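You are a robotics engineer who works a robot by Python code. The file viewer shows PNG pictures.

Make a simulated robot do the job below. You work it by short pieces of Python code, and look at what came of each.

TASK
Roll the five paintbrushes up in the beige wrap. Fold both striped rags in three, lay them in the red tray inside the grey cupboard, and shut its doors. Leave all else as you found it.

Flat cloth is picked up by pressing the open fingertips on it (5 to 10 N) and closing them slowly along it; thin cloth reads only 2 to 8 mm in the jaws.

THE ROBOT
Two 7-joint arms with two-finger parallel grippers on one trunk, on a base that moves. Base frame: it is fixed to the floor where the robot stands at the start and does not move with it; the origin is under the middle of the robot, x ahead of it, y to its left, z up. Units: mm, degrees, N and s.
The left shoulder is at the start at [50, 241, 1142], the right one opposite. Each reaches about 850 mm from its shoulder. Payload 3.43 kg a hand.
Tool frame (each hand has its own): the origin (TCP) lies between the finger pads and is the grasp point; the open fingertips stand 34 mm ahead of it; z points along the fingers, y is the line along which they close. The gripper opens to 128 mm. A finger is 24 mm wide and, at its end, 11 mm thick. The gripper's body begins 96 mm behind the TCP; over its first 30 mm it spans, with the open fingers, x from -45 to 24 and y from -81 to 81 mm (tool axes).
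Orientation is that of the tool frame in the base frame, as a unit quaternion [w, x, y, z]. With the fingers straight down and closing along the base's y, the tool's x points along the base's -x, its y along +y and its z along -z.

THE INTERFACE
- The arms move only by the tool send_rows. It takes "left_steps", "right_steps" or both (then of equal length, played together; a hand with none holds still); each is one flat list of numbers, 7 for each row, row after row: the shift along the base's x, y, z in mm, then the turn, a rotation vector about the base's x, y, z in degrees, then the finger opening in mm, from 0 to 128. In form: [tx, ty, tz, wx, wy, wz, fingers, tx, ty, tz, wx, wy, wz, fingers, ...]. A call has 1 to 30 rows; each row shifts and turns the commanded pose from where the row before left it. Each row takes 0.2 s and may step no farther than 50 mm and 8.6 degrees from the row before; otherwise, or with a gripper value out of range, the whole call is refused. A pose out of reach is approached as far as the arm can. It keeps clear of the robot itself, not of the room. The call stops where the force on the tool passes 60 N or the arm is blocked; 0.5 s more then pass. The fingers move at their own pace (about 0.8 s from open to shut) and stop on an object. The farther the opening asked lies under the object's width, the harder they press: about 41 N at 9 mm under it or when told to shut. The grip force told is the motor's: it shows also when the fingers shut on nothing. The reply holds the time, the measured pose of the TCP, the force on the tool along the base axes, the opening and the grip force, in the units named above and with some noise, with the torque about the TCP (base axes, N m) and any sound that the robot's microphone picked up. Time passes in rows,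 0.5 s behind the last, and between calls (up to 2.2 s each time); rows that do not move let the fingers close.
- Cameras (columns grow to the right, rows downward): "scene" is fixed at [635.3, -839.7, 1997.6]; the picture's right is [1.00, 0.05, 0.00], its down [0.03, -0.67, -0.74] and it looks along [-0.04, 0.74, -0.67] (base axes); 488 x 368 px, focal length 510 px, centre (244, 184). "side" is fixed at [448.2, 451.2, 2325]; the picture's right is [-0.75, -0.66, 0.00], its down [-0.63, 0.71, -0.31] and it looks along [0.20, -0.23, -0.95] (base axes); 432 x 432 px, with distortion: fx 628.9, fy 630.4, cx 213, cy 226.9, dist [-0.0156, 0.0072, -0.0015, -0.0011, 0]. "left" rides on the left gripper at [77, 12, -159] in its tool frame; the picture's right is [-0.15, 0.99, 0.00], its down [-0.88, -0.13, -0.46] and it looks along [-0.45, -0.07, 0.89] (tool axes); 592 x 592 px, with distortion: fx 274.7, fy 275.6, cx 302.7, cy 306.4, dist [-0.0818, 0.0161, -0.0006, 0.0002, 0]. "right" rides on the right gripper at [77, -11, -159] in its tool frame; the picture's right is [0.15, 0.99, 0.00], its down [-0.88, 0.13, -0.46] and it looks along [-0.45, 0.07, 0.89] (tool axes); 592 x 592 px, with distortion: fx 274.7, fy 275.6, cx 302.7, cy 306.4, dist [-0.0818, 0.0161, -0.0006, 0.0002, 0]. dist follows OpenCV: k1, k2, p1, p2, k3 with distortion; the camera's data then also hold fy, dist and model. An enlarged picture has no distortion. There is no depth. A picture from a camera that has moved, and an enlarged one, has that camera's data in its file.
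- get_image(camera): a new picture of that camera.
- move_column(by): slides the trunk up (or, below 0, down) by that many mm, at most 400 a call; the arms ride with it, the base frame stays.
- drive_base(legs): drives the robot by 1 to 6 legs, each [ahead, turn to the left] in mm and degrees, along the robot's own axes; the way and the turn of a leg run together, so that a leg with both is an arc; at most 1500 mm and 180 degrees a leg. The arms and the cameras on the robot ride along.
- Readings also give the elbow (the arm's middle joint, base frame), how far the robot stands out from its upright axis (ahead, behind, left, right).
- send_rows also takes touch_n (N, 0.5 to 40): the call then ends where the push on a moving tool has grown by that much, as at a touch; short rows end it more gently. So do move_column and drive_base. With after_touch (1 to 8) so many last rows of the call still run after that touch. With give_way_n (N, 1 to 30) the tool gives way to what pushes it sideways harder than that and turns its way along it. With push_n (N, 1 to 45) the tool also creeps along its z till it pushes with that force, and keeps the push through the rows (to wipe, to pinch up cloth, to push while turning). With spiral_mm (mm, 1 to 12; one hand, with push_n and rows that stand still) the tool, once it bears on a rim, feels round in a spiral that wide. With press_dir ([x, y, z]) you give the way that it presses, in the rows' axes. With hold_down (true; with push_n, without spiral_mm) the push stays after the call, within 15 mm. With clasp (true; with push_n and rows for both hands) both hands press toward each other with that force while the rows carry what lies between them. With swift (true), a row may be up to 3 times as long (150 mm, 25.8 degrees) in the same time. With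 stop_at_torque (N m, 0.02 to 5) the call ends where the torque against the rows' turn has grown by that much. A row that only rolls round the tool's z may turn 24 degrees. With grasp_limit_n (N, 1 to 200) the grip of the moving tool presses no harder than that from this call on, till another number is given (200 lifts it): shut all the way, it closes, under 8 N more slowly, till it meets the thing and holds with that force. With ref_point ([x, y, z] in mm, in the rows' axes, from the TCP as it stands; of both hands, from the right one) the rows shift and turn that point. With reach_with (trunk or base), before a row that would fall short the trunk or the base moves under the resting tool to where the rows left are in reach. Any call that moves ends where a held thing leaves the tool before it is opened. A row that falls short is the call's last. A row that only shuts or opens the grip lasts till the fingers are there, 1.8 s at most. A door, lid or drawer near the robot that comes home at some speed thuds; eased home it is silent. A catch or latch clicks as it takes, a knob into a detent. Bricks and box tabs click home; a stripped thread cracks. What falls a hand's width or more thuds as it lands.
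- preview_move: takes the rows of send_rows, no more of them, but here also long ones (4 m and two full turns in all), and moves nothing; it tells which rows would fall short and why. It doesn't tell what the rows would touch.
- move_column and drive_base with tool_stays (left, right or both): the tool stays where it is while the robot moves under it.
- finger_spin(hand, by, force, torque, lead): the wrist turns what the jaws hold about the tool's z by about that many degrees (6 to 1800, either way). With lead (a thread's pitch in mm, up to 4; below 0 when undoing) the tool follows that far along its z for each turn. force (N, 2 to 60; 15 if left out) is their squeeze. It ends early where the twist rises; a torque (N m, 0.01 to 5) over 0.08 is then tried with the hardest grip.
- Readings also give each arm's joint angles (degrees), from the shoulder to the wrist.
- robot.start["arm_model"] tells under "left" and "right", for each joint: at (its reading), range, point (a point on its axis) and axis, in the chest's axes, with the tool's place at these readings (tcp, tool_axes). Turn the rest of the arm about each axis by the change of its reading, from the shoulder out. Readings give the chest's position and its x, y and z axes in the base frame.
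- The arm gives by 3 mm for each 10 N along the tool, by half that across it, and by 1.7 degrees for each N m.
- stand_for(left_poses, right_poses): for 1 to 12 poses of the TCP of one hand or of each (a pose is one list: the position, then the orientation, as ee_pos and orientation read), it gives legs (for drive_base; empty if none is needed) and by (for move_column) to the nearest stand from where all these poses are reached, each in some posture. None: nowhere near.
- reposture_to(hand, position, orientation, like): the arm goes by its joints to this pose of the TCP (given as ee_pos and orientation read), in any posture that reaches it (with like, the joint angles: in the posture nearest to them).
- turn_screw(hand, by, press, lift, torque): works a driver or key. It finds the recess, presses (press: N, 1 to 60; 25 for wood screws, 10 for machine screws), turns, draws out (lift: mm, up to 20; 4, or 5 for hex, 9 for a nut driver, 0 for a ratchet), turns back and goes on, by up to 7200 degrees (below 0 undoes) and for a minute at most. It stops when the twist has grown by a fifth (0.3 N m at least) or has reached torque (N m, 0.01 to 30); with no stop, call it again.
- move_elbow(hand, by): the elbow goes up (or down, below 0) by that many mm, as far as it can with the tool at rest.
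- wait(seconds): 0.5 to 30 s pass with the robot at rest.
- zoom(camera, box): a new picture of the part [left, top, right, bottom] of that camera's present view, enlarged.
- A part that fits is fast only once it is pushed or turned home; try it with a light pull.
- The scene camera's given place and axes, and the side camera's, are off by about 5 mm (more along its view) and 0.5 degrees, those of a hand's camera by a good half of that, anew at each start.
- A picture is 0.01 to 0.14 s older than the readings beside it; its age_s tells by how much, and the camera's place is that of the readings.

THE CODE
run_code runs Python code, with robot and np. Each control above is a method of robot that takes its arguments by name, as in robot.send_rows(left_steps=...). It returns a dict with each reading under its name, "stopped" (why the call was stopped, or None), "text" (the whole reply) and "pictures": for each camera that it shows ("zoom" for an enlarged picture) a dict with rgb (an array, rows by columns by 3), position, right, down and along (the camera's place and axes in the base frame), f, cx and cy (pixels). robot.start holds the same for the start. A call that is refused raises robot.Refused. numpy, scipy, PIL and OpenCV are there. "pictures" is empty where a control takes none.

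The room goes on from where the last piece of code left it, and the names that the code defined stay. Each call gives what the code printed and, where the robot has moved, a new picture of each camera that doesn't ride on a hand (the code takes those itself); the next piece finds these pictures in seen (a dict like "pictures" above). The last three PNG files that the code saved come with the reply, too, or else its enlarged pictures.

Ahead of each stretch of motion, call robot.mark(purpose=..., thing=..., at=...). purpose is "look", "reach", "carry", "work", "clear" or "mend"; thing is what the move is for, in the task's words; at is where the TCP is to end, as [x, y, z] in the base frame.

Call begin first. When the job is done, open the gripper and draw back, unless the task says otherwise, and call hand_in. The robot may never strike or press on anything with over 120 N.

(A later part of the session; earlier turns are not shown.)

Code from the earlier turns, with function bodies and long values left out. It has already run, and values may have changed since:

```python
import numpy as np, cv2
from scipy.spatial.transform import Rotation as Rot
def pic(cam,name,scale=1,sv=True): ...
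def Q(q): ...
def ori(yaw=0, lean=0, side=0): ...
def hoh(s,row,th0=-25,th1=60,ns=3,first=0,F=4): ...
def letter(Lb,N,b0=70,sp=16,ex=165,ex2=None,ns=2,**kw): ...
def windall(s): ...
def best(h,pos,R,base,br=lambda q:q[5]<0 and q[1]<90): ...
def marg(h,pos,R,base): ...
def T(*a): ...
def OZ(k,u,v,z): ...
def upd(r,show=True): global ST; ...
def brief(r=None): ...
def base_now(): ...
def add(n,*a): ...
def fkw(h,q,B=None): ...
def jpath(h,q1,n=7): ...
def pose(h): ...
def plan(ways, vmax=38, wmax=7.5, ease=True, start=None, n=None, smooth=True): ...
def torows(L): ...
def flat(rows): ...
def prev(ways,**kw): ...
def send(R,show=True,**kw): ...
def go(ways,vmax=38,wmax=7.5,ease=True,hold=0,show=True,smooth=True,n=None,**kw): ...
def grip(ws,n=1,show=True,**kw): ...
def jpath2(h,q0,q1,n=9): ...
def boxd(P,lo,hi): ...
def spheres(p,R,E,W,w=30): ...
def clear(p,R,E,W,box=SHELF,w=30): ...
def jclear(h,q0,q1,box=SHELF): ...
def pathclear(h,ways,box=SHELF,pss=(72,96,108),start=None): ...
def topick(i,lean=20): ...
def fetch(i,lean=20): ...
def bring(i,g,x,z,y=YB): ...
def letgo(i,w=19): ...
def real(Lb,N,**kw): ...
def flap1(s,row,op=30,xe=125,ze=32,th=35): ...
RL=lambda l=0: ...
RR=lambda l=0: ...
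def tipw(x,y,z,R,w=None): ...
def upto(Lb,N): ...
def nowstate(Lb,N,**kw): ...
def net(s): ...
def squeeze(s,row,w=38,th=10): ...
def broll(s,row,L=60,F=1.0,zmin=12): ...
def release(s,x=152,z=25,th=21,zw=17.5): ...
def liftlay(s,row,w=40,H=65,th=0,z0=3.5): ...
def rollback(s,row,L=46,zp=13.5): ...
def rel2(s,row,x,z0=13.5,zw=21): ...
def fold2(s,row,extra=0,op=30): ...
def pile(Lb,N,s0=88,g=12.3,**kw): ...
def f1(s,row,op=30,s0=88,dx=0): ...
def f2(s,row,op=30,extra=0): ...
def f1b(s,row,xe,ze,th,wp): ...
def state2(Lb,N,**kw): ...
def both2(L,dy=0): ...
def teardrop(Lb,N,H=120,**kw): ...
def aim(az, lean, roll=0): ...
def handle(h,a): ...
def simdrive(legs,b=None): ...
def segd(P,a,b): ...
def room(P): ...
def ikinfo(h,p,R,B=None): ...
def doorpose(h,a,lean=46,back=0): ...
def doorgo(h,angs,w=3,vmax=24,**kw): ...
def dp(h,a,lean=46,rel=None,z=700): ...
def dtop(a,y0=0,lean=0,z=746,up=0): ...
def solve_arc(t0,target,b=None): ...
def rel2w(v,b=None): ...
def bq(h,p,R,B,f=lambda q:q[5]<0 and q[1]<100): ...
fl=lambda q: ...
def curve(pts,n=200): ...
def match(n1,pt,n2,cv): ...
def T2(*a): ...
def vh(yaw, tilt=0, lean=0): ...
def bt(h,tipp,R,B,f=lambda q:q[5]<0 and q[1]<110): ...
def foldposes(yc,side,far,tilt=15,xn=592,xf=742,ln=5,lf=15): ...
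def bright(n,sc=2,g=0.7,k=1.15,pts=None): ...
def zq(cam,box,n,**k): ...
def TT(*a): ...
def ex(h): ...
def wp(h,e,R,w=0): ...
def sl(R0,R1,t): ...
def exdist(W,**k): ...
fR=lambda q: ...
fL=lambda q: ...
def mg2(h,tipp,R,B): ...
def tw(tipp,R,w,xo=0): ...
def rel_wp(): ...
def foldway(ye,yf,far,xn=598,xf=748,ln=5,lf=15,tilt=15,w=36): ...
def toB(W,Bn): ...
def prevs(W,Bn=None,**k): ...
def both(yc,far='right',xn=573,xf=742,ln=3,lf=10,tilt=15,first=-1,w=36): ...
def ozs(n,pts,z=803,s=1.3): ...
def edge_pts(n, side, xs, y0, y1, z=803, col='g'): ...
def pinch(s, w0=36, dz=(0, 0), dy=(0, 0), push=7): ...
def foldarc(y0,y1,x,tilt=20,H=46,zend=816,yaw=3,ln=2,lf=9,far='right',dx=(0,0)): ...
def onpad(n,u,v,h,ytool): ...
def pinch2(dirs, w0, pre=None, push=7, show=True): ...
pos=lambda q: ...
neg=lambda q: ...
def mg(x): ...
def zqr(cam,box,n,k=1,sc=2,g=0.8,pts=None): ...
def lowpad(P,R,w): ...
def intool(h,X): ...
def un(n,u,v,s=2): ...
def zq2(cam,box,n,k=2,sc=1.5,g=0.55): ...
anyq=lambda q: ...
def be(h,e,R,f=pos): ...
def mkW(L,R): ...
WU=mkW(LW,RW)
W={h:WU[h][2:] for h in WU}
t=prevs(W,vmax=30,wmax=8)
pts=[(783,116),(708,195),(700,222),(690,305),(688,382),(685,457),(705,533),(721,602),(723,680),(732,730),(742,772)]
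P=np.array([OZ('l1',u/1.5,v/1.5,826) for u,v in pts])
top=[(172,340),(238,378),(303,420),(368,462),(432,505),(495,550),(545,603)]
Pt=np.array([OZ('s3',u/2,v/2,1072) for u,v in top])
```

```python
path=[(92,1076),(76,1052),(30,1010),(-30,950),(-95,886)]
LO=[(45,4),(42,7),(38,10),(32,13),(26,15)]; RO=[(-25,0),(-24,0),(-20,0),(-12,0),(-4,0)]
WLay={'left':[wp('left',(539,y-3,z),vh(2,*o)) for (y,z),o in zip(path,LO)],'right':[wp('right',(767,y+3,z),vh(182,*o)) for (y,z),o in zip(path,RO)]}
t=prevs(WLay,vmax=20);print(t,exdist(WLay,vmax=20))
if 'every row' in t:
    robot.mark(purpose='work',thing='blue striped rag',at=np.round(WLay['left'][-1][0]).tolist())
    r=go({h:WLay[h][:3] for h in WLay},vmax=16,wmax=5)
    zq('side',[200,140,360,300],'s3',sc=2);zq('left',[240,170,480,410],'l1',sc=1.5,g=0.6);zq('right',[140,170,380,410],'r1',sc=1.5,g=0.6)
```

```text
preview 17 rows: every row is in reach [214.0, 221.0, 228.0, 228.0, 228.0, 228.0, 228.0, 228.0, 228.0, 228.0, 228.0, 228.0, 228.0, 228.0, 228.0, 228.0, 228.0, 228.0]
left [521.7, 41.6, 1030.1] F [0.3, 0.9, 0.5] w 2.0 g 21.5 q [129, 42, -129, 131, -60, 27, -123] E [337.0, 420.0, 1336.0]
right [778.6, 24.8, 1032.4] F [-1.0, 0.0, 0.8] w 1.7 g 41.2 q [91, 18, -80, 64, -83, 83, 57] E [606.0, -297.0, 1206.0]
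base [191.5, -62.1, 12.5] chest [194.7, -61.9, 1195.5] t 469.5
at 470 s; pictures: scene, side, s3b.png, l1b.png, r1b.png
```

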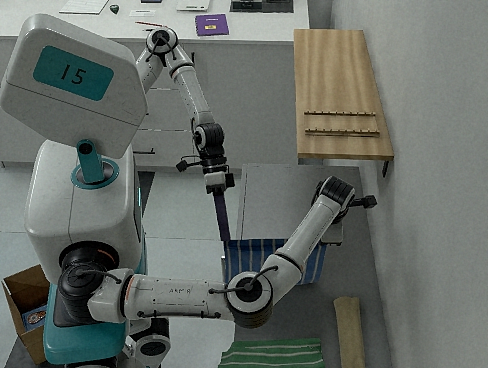

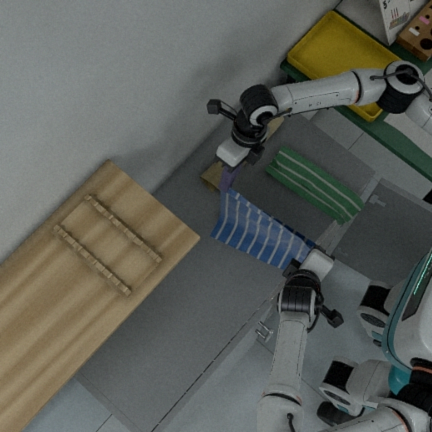

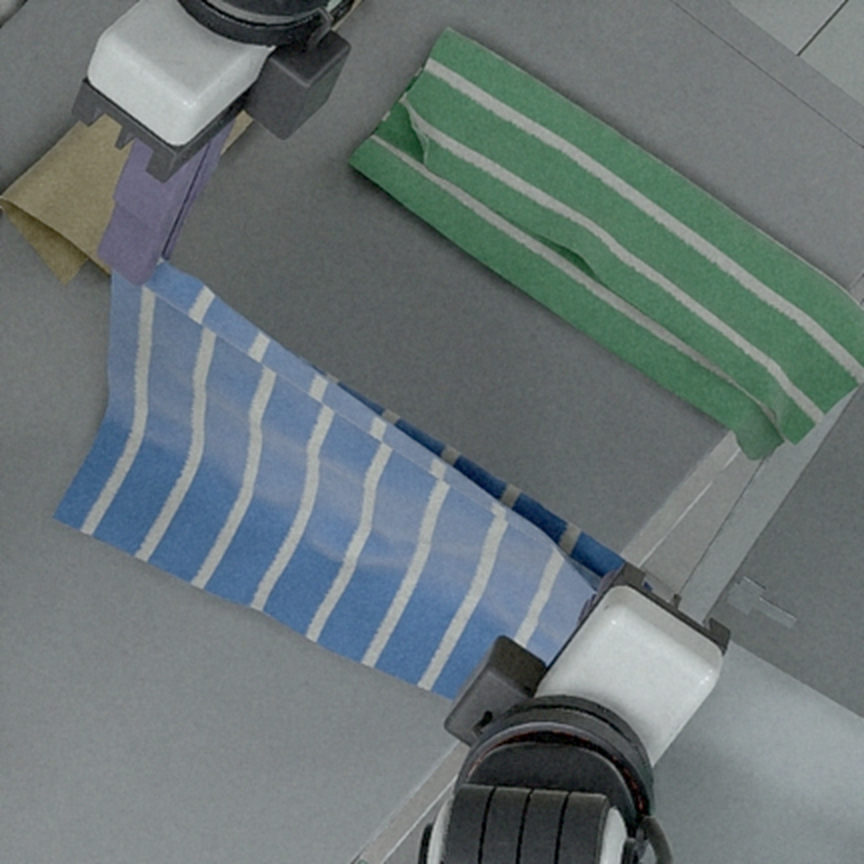

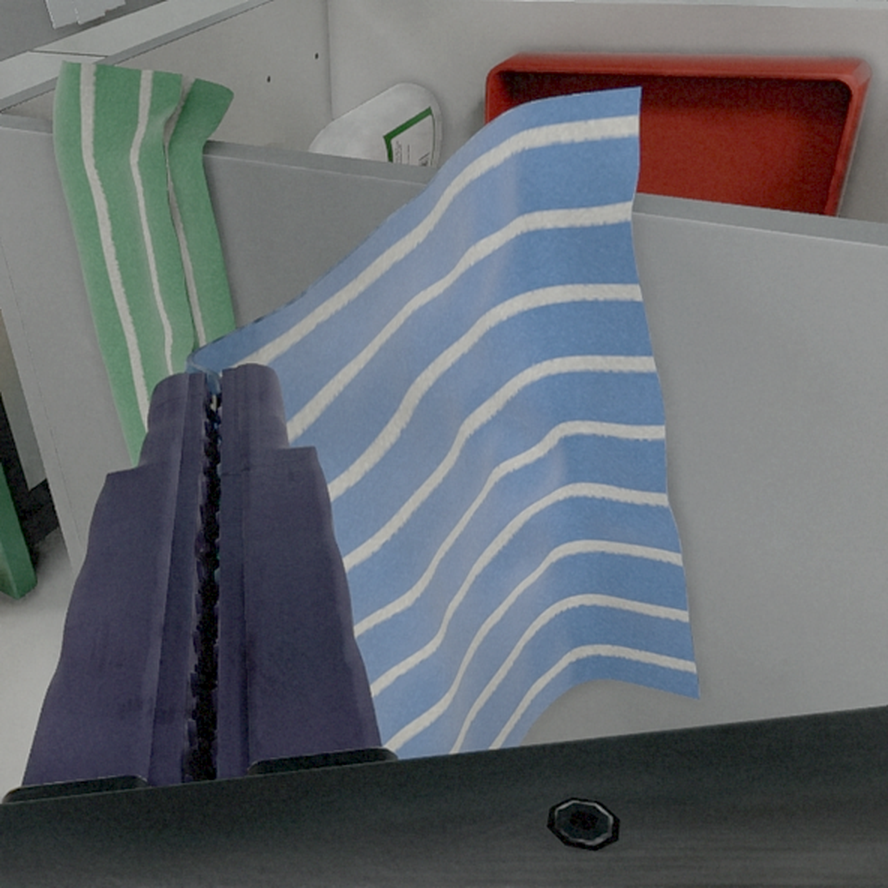

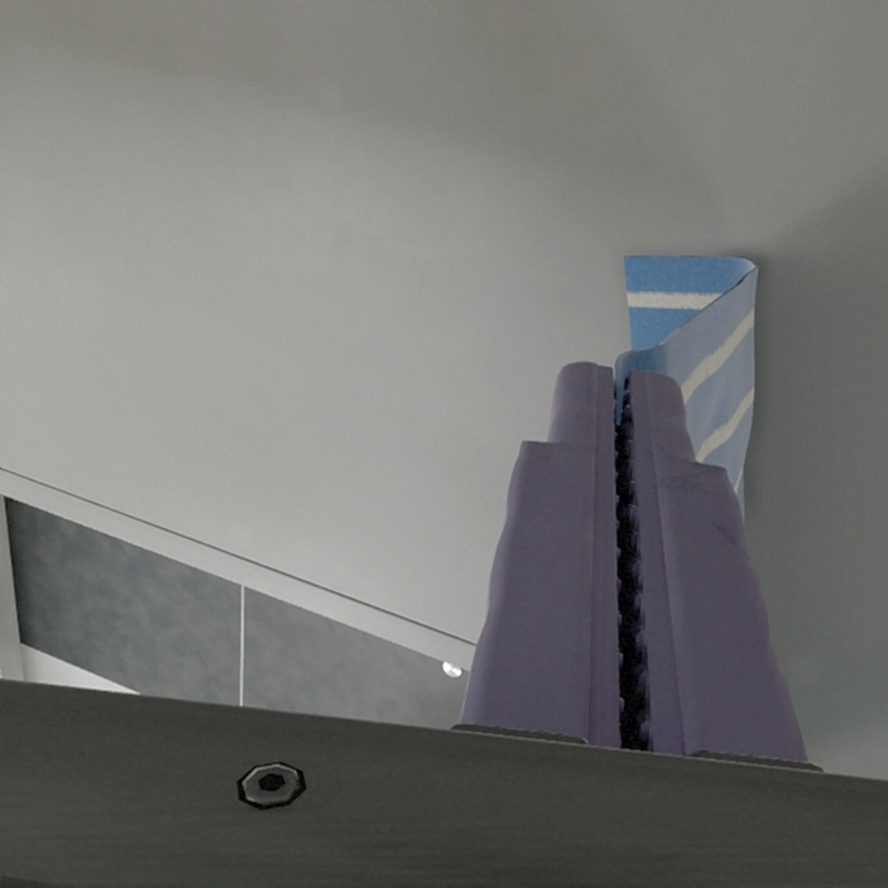

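```python
for u,v in [(641,88),(638,126),(632,212),(641,293),(655,365),(665,433),(668,500),(682,560),(689,617),(696,668),(699,696),(600,680),(520,103)]:
    print((u,v),OZ('l1',u/1.5,v/1.5,803))
print('R',OZ('r1',625/1.5,256/1.5,803),OZ('r1',745/1.5,258/1.5,803))
print('S',[OZ('s3',u/2,v/2,803) for u,v in [(53,517),(195,587),(425,688)]])
```

```text
(641, 88) [514.   37.1 803. ]
(638, 126) [525.7  37.9 803. ]
(632, 212) [553.9  39.9 803. ]
(641, 293) [582.4  47.1 803. ]
(655, 365) [609.2  56.  803. ]
(665, 433) [636.6  63.9 803. ]
(668, 500) [666.5  69.7 803. ]
(682, 560) [693.6  79.5 803. ]
(689, 617) [722.   87.1 803. ]
(696, 668) [749.   94.6 803. ]
(699, 696) [764.7  98.6 803. ]
(600, 680) [778.7  56.8 803. ]
(520, 103) [521.6  -2.3 803. ]
R [770.4 101.  803. ] [781.3  52.7 803. ]
S [array([767.9,  99. , 803. ]), array([695.2,  80.4, 803. ]), array([583.4,  46.4, 803. ])]
at 470 s; pictures: none, as the robot has not moved
```

```python
robot.mark(purpose='mend',thing='blue striped rag',at=[528,150,1098])
W={'left':[wp('left',(543,88,1052),vh(2,34,8)),wp('left',(546,136,1076),vh(2,30,6))],'right':[wp('right',(768,70,1052),vh(182,-22,0)),wp('right',(770,90,1076),vh(182,-24,0))]}
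t=prevs(W,vmax=20);print(t,exdist(W,vmax=20))
if 'every row' in t:
    r=go(W,vmax=18,wmax=5,hold=2)
    zq('side',[180,150,340,310],'s3',sc=2);zq('left',[220,170,460,410],'l1',sc=1.5,g=0.6);zq('right',[160,170,400,410],'r1',sc=1.5,g=0.6)
```

```text
preview 8 rows: every row is in reach [228.0, 228.0, 227.0, 226.0, 226.0, 226.0, 226.0, 228.0, 229.0]
left [532.0, 148.5, 1098.7] F [-1.4, -0.3, 0.0] w 2.0 g 21.6 q [135, 56, -122, 119, -46, 61, -140] E [276.0, 456.0, 1322.0]
right [782.5, 80.5, 1098.7] F [-0.2, -0.5, -3.0] w 1.7 g 41.0 q [97, 8, -77, 50, -80, 85, 54] E [601.0, -243.0, 1238.0]
base [191.5, -62.1, 12.5] chest [194.8, -62.1, 1196.6] t 472.3
at 473 s; pictures: scene, side, s3b.png, l1b.png, r1b.png
```

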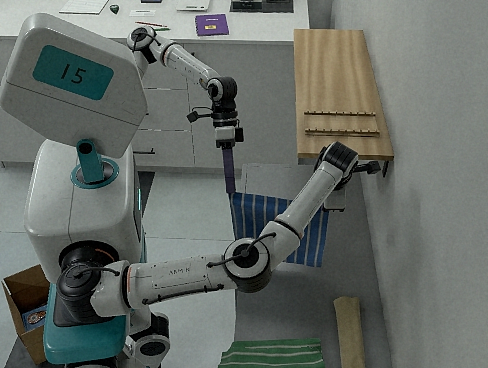

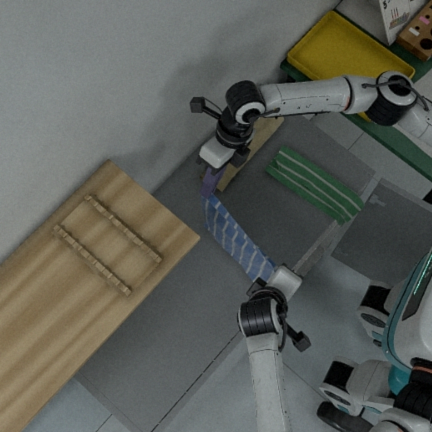

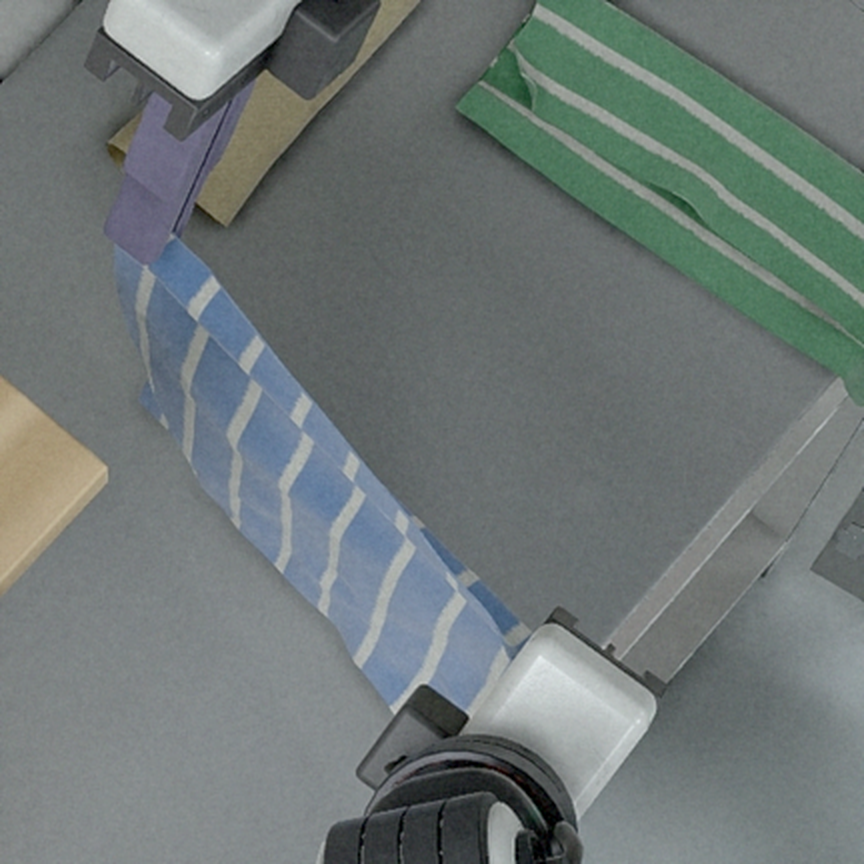

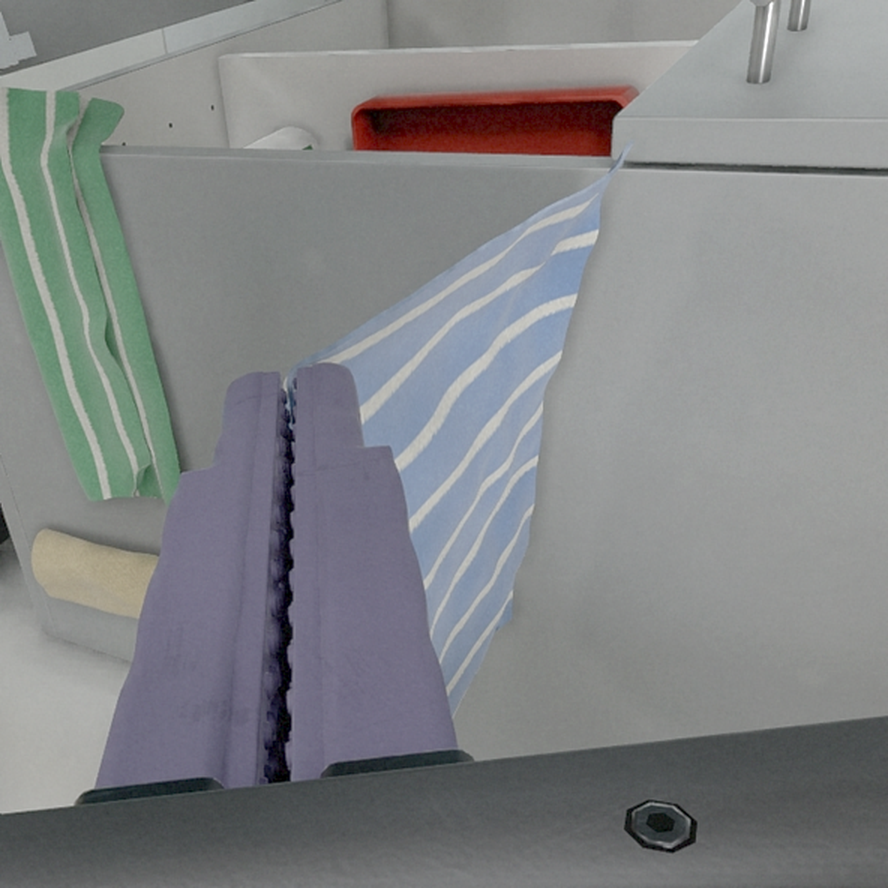

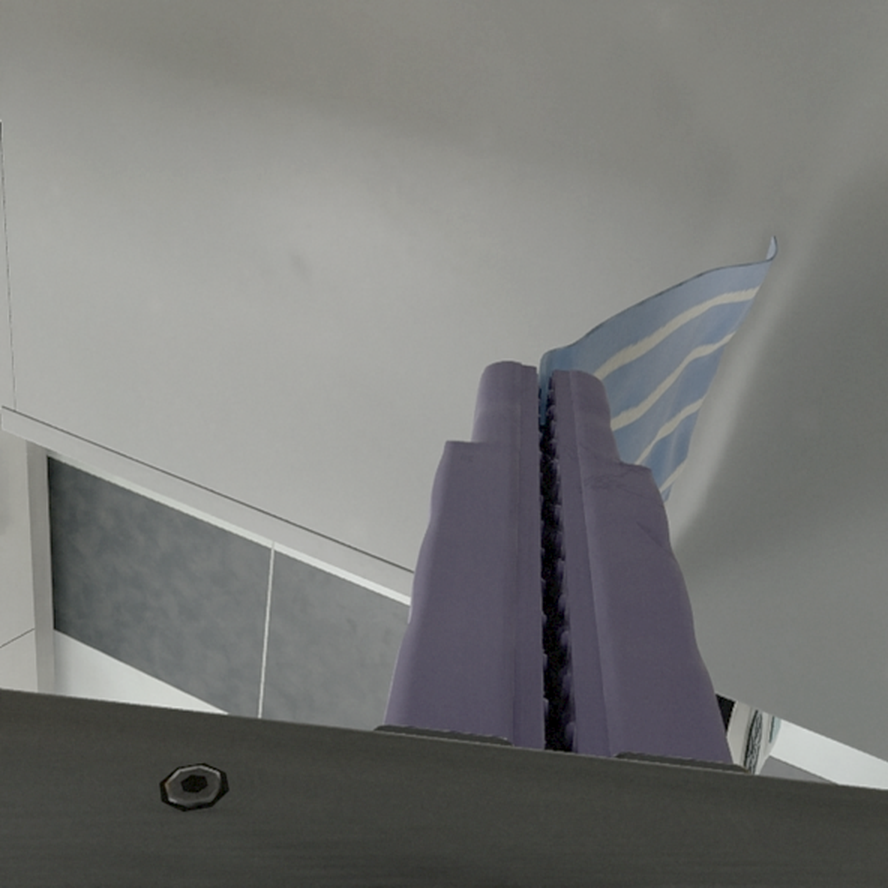

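```python
for u,v in [(630,146),(601,195),(597,235),(575,298),(561,352),(543,405),(536,460),(531,510),(512,595),(512,622)]:
    print((u,v),OZ('l1',u/1.5,v/1.5,815))
print(TT(('l1',512,622,1.5),('r1',772,237,1.5),('s3',139,400,2)))
print(TT(('l1',575,298,1.5),('s3',358,663,2)),TT(('l1',561,352,1.5),('s3',322,612,2)),TT(('l1',536,460,1.5),('s3',236,523,2)))
```

```text
(630, 146) [542.7 137.4 815. ]
(601, 195) [562.3 127.2 815. ]
(597, 235) [579.  126.5 815. ]
(575, 298) [607.5 118.6 815. ]
(561, 352) [634.  113.4 815. ]
(543, 405) [662.3 105.8 815. ]
(536, 460) [693.3 103.2 815. ]
(531, 510) [723.4 101.3 815. ]
(512, 595) [781.6  91.8 815. ]
(512, 622) [800.8  92.  815. ]
(array([793.4,  92.8, 824.5]), [2.3, 3.9, 5.6])
(array([644.8,  93.8, 725.8]), [0.5, 0.5]) (array([673.8,  88.4, 732.4]), [1.4, 1.4]) (array([730.3,  85.7, 756.2]), [0.8, 0.8])
at 473 s; pictures: none, as the robot has not moved
```

```python
for a,b_ in [((575,298),(395,705)),((561,352),(358,663)),((543,405),(322,612)),((536,460),(280,570)),((531,510),(236,523)),((512,595),(165,425))]:
    print(TT(('l1',*a,1.5),('s3',*b_,2)))
zq('scene',[220,180,340,280],'c6',sc=2,g=0.6)
```

```text
(array([608.5, 117.3, 812.6]), [0.7, 0.7])
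(array([633.6, 113.6, 815.8]), [0.0, 0.0])
(array([661.7, 106.3, 816.2]), [0.1, 0.1])
(array([688.3, 105.6, 823. ]), [0.0, 0.0])
(array([718.6, 102.6, 821.8]), [0.8, 0.8])
(array([774.9,  91.4, 823.1]), [3.1, 3.1])
at 473 s; pictures: c6b.png
```

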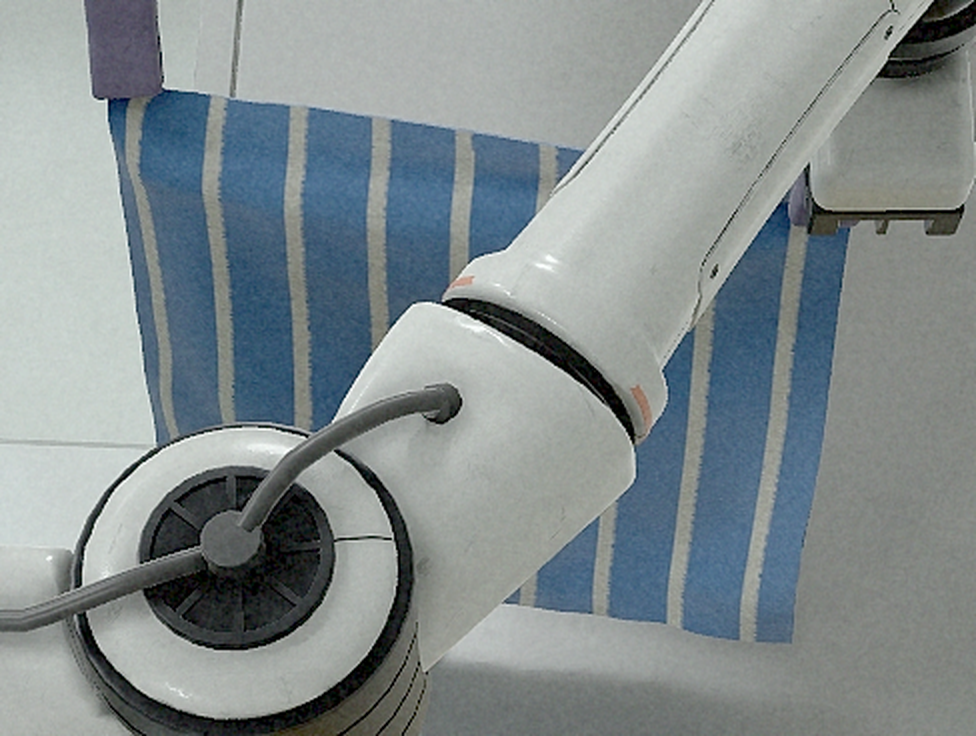

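```python
path=[(89,1076),(86,1060),(70,1046),(25,1008),(-30,953),(-90,892)]
LO=[(30,7),(30,8),(30,9),(30,11),(28,13),(24,15)]; RO=[(-24,0),(-24,0),(-23,0),(-20,0),(-12,0),(-4,0)]
dL=[(12,14),(8,14),(7,14),(6,14),(4,13),(2,12)]
WLay={'left':[wp('left',(541,y+d[0],z+d[1]),vh(0,*o)) for (y,z),o,d in zip(path,LO,dL)],'right':[wp('right',(770,y,z),vh(180,*o)) for (y,z),o in zip(path,RO)]}
t=prevs(WLay,vmax=20);print(t,exdist(WLay,vmax=20))
if 'every row' in t:
    robot.mark(purpose='work',thing='blue striped rag',at=np.round(WLay['left'][-1][0]).tolist())
    r=go({h:WLay[h][:4] for h in WLay},vmax=[9,6,10,16],wmax=5)
    zq('side',[190,150,350,310],'s3',sc=2);zq('left',[240,170,480,410],'l1',sc=1.5,g=0.6);zq('right',[140,170,380,410],'r1',sc=1.5,g=0.6)
```

```text
preview 17 rows: every row is in reach [229.0, 229.0, 230.0, 230.0, 230.0, 230.0, 230.0, 230.0, 230.0, 230.0, 229.0, 229.0, 229.0, 229.0, 229.0, 229.0, 229.0, 229.0]
left [523.8, 43.0, 1042.8] F [0.1, 0.5, 0.0] w 2.0 g 21.5 q [134, 37, -127, 130, -61, 33, -117] E [341.0, 396.0, 1367.0]
right [782.0, 16.3, 1029.9] F [-0.3, 0.3, -0.4] w 1.7 g 40.5 q [91, 19, -80, 64, -83, 82, 57] E [606.0, -304.0, 1203.0]
base [191.5, -62.1, 12.5] chest [194.8, -62.0, 1196.0] t 476.7
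at 477 s; pictures: scene, side, s3b.png, l1b.png, r1b.png
```

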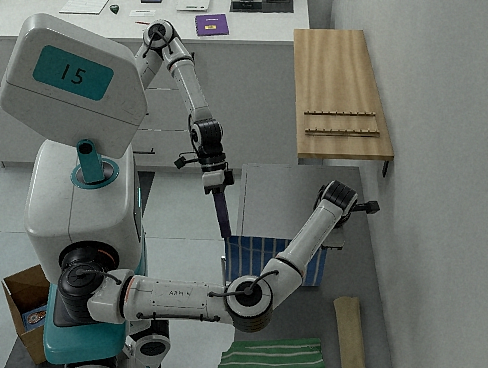

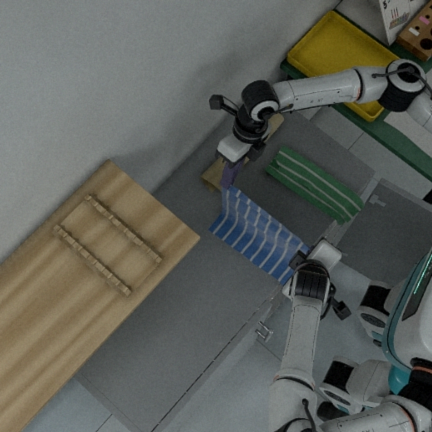

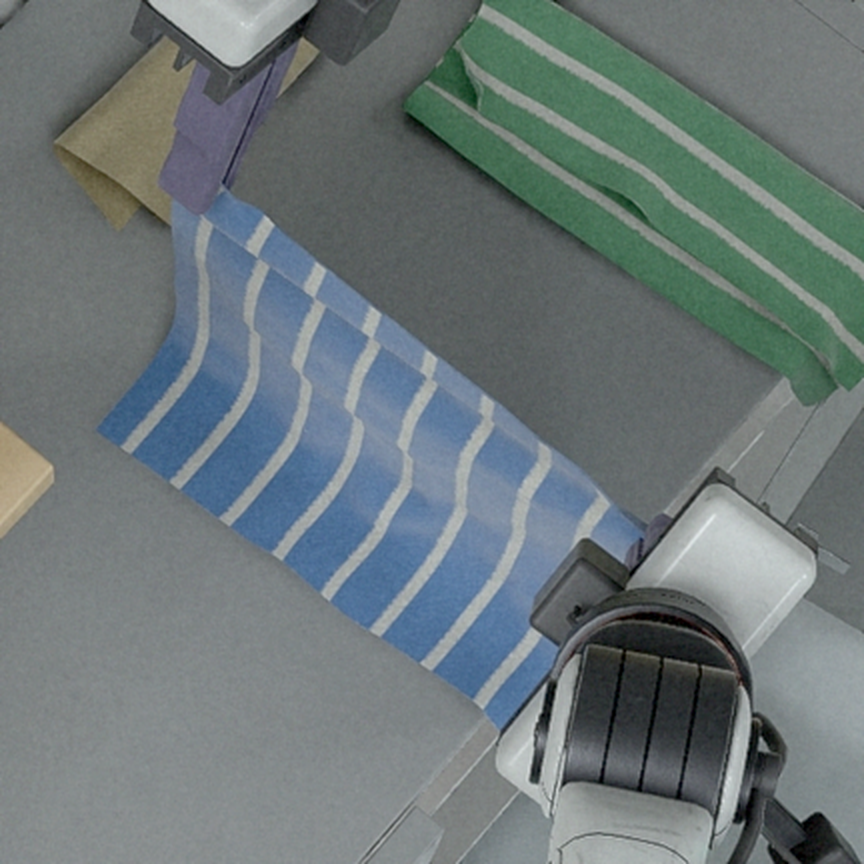

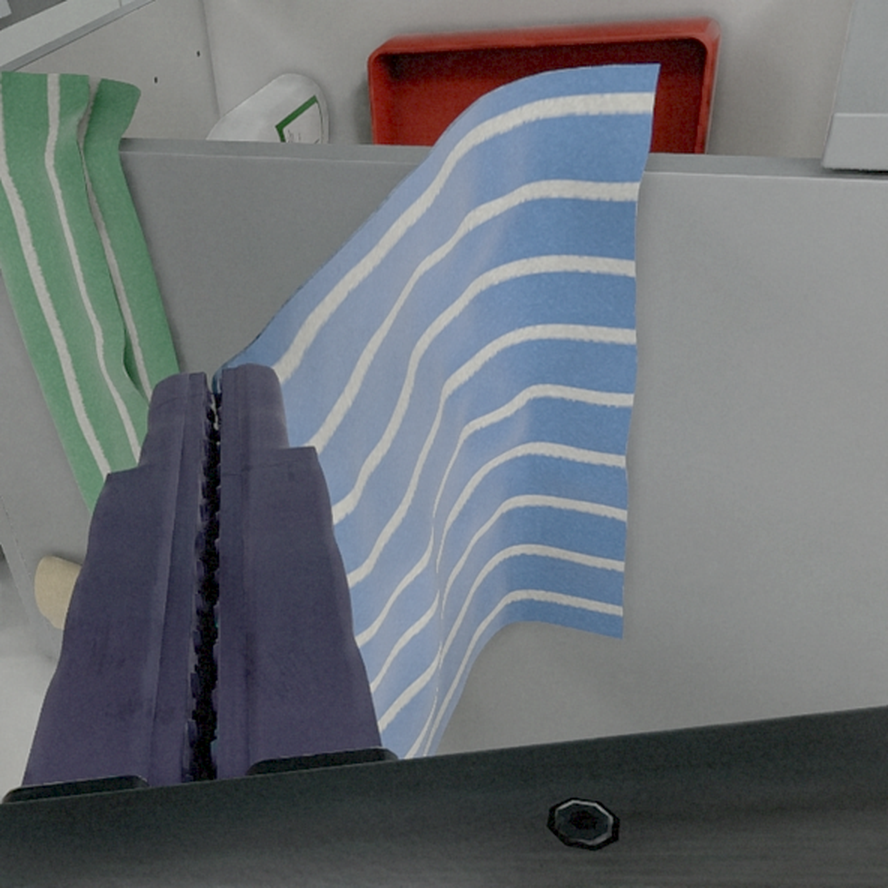

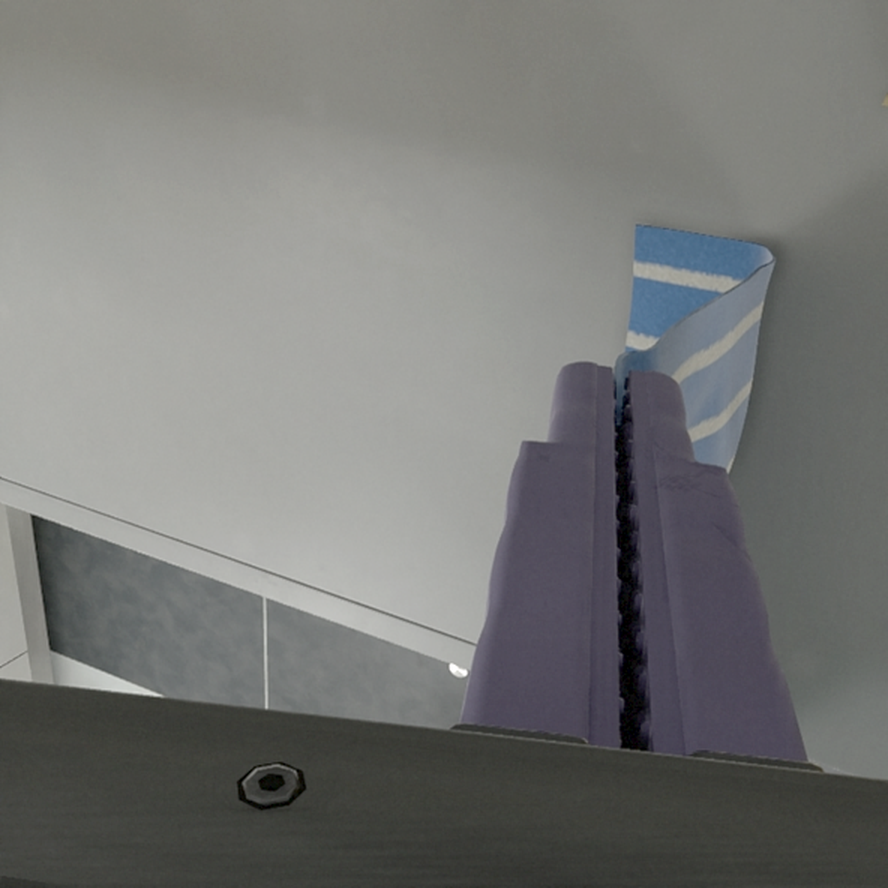

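```python
for u,v in [(659,65),(654,103),(640,192),(635,268),(635,336),(632,400),(626,460),(626,515),(623,566),(622,610),(622,637),(520,620),(540,73)]:
    print((u,v),OZ('l1',u/1.5,v/1.5,803))
print('R',OZ('r1',637/1.5,225/1.5,803),OZ('r1',755/1.5,244/1.5,803))
print('S',[OZ('s3',u/2,v/2,803) for u,v in [(98,430),(275,557),(478,705)]])
```

```text
(659, 65) [519.5  74.2 803. ]
(654, 103) [531.4  74.1 803. ]
(640, 192) [561.5  73.1 803. ]
(635, 268) [590.1  74.5 803. ]
(635, 336) [617.9  77.5 803. ]
(632, 400) [646.7  79.5 803. ]
(626, 460) [676.4  80.3 803. ]
(626, 515) [705.6  83.3 803. ]
(623, 566) [735.2  85.1 803. ]
(622, 610) [762.6  87.4 803. ]
(622, 637) [780.3  89.2 803. ]
(520, 620) [785.8  40.7 803. ]
(540, 73) [521.8  36.6 803. ]
R [784.7  91.4 803. ] [787.4  43.3 803. ]
S [array([781.9,  89.3, 803. ]), array([678.5,  81. , 803. ]), array([562.2,  72.5, 803. ])]
at 477 s; pictures: none, as the robot has not moved
```

```python
def lh(yaw,az,amt):
    # hand yawed, its body leaning by amt toward azimuth az
    ax=np.array([-np.sin(np.radians(az)),np.cos(np.radians(az)),0])
    return Rot.from_rotvec(ax*np.radians(amt)).as_matrix()@ori(yaw,0)
WF={'left':[wp('left',(541,-36,966),vh(2,28,13)),wp('left',(542,-100,903),vh(4,24,15)),tw((538,-88,872),lh(14,122,27),0),tw((538,-58,846),lh(26,128,25),0),tw((538,-35,816),lh(36,130,22),0)],
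    'right':[wp('right',(770,-28,954),vh(182,-12,0)),wp('right',(771,-86,893),vh(182,-2,0)),tw((781,-74,868),vh(180,6,0),0),tw((780,-46,845),vh(177,12,2),0),tw((779,-23,817),vh(174,17,3),0)]}
t=prevs(WF,vmax=20,wmax=6);print(t,exdist(WF,vmax=20,wmax=6))
if 'every row' in t:
    robot.mark(purpose='work',thing='blue striped rag',at=np.round(WF['left'][-1][0]).tolist())
    r=go(WF,vmax=[22,20,14,14,12],wmax=6)
    zq('side',[210,150,350,290],'s3',sc=2);zq('left',[170,170,450,450],'l1',sc=1.5,g=0.6);zq('right',[150,170,430,450],'r1',sc=1.5,g=0.6)
```

```text
preview 16 rows: every row is in reach [230.0, 230.0, 230.0, 230.0, 230.0, 229.0, 229.0, 230.0, 230.0, 230.0, 230.0, 223.0, 221.0, 221.0, 221.0, 221.0, 221.0]
left [529.4, -25.0, 847.0] F [-1.5, 0.2, -0.1] w 2.0 g 21.6 q [106, 6, -131, 120, -123, 37, -26] E [483.0, 264.0, 1268.0]
right [777.2, -12.0, 850.2] F [0.8, 0.4, 1.3] w 1.7 g 41.1 q [80, -7, -100, 35, -100, 89, 61] E [578.0, -168.0, 1142.1]
base [191.5, -62.1, 12.5] chest [194.8, -62.1, 1196.8] t 481.7
at 482 s; pictures: scene, side, s3b.png, l1b.png, r1b.png
```

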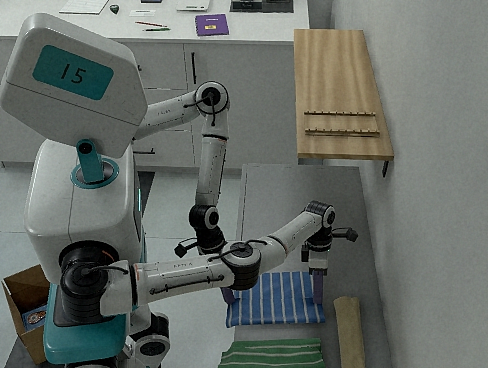

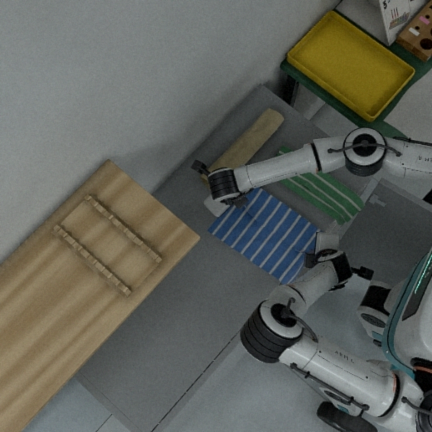

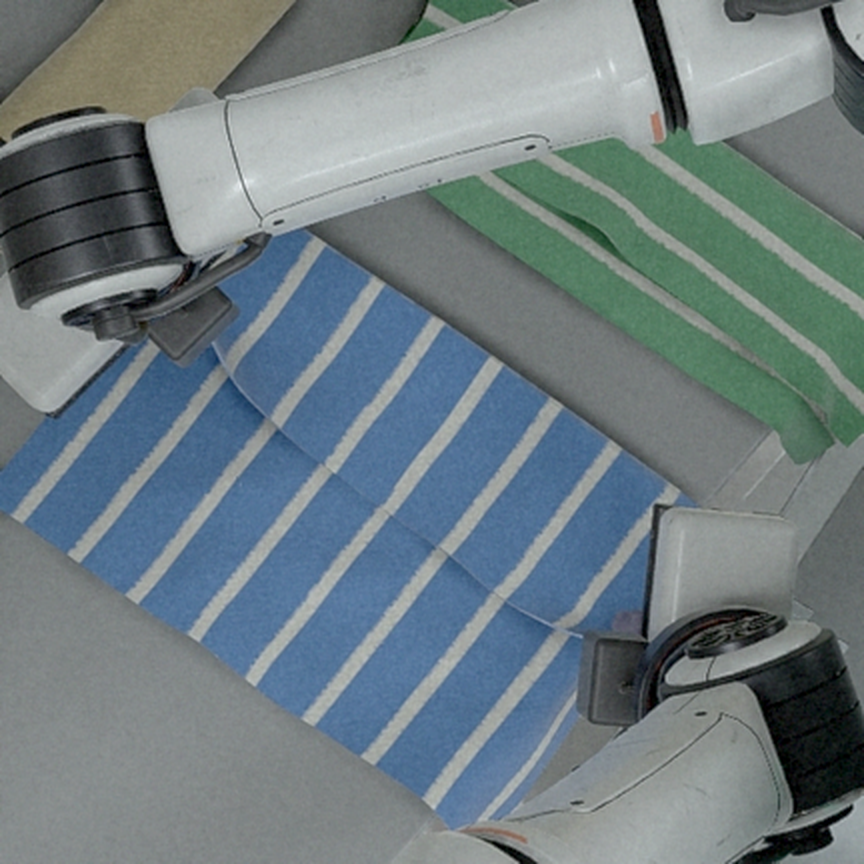

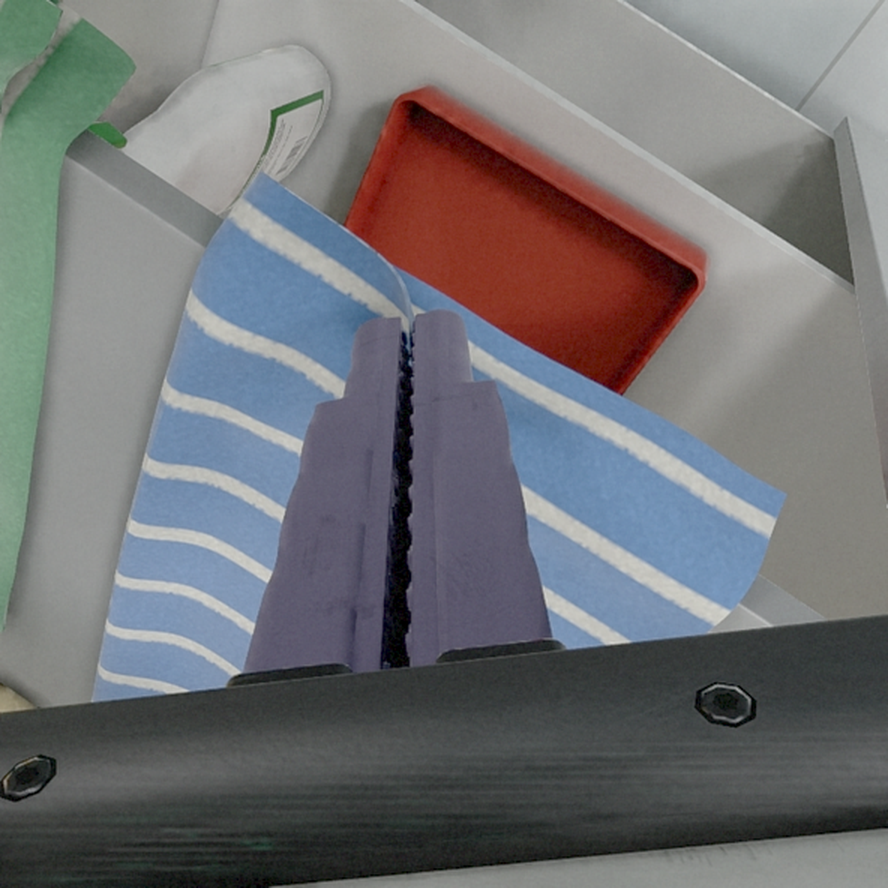

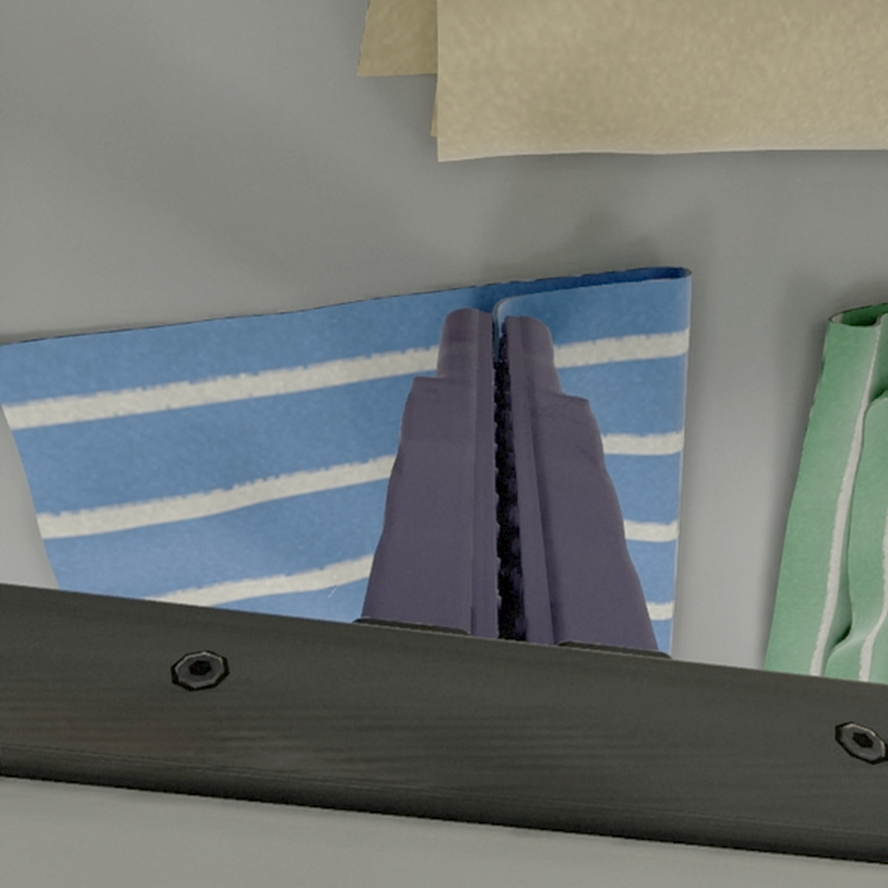

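```python
print('crease',[OZ('s3',u/2,v/2,805) for u,v in [(315,233),(445,320),(620,440),(680,487)]])
print('flap edge',[OZ('s3',u/2,v/2,808) for u,v in [(275,425),(388,512),(500,597),(560,627)]])
print('tail',[OZ('s3',u/2,v/2,803) for u,v in [(12,518),(192,638),(425,805)]])
print('R crease end',OZ('r1',690/1.5,272/1.5,805),'L crease end',OZ('l1',262/1.5,173/1.5,797),'L tail corner',OZ('l1',787/1.5,494/1.5,792))
zq('scene',[210,260,340,345],'c6',sc=2,g=0.7)
```

```text
crease [array([754.9, -87.5, 805. ]), array([688.7, -93.8, 805. ]), array([ 600.4, -101.1,  805. ]), array([ 569. , -101.5,  805. ])]
flap edge [array([711.4,  -9.9, 808. ]), array([652., -12., 808.]), array([594.3, -14.4, 808. ]), array([567.9, -20.8, 808. ])]
tail [array([767.1,  91.7, 803. ]), array([677.9,  81.3, 803. ]), array([561.9,  71.9, 803. ])]
R crease end [797.1 -82.3 805. ] L crease end [526.9 -95.8 797. ] L tail corner [523.8  61.5 792. ]
at 482 s; pictures: c6b.png
```

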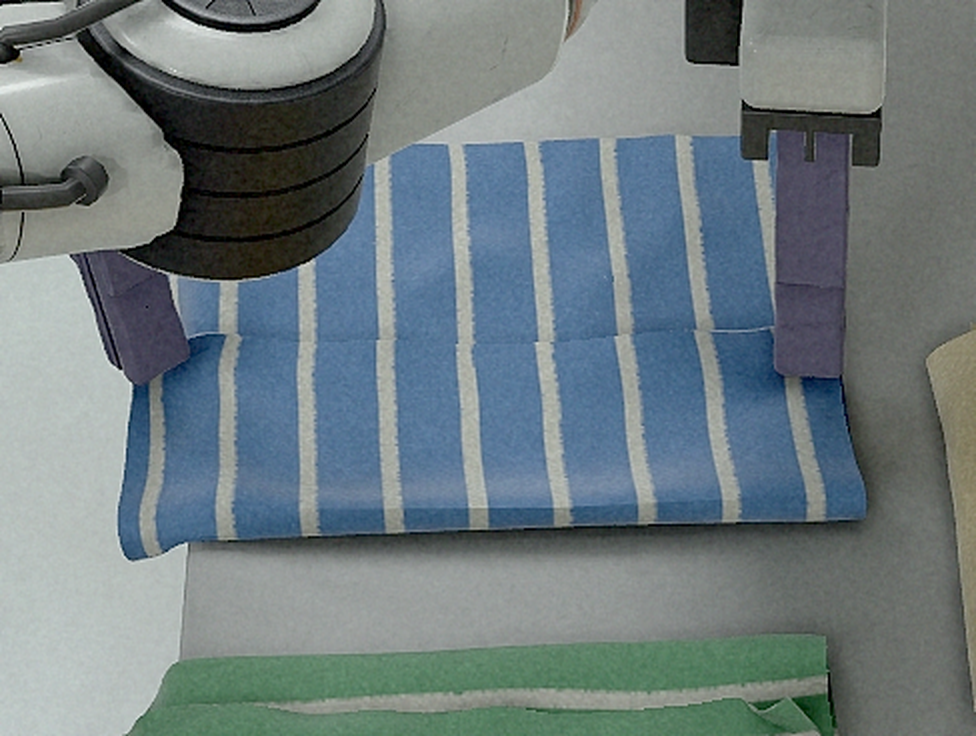

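```python
zq('left',[370,280,470,380],'l2',sc=1.5,g=0.6);zq('right',[110,230,250,370],'r2',sc=1.5,g=0.6)
B=base_now()
Bc=np.array([783.,91.5,0]); bb=np.array([np.cos(np.radians(228)),np.sin(np.radians(228)),0])
RN=lh(48,138,58)
for name,RF in [('138 vert',lh(138,0,0)),('138 side8',lh(138,318,8)),('138 side14',lh(138,318,14)),('150 back4',lh(150,228,4)),('160',lh(160,250,0))]:
    c=Bc+23.5*bb
    W={'left':[tw((529,-25,817),lh(38,130,24),14),tw((516,-6,824),lh(40,132,28),26),tw((500,50,832),lh(44,135,44),36),tw((495,96,800),RN,40)],
       'right':[tw((779,-12,817),vh(174,16,3),14),tw((778,8,821),vh(172,12,3),24),tw((772,45,826),sl(vh(172,8,3),RF,0.6),34),tw((c[0],c[1],811),RF,37)]}
    print(name,bt('right',(c[0],c[1],802),RF,B,pos),prevs(W,vmax=20)[:300])
print(bt('left',(535,56,797),RN,B,pos))
```

```text
138 vert (7, [77, -16, -89, 17, -98, 79, 88], [549, -124, 1131]) preview 10 rows: every row is in reach
138 side8 None preview 10 rows: every row is in reach
138 side14 None preview 10 rows: right hand would fall short: row 8, 9 (row 8: the arm is stretched; short by 10.0 mm and 5.0 degrees)
150 back4 (17, [76, -6, -90, 37, -100, 76, 86], [573, -173, 1125]) preview 10 rows: every row is in reach
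160 (7, [77, -16, -89, 17, -98, 79, 66], [549, -124, 1131]) preview 10 rows: every row is in reach
(17, [-27, -3, -1, 126, -134, 67, -152], [74, 140, 911])
at 482 s; pictures: scene, side, l2b.png, r2b.png
```

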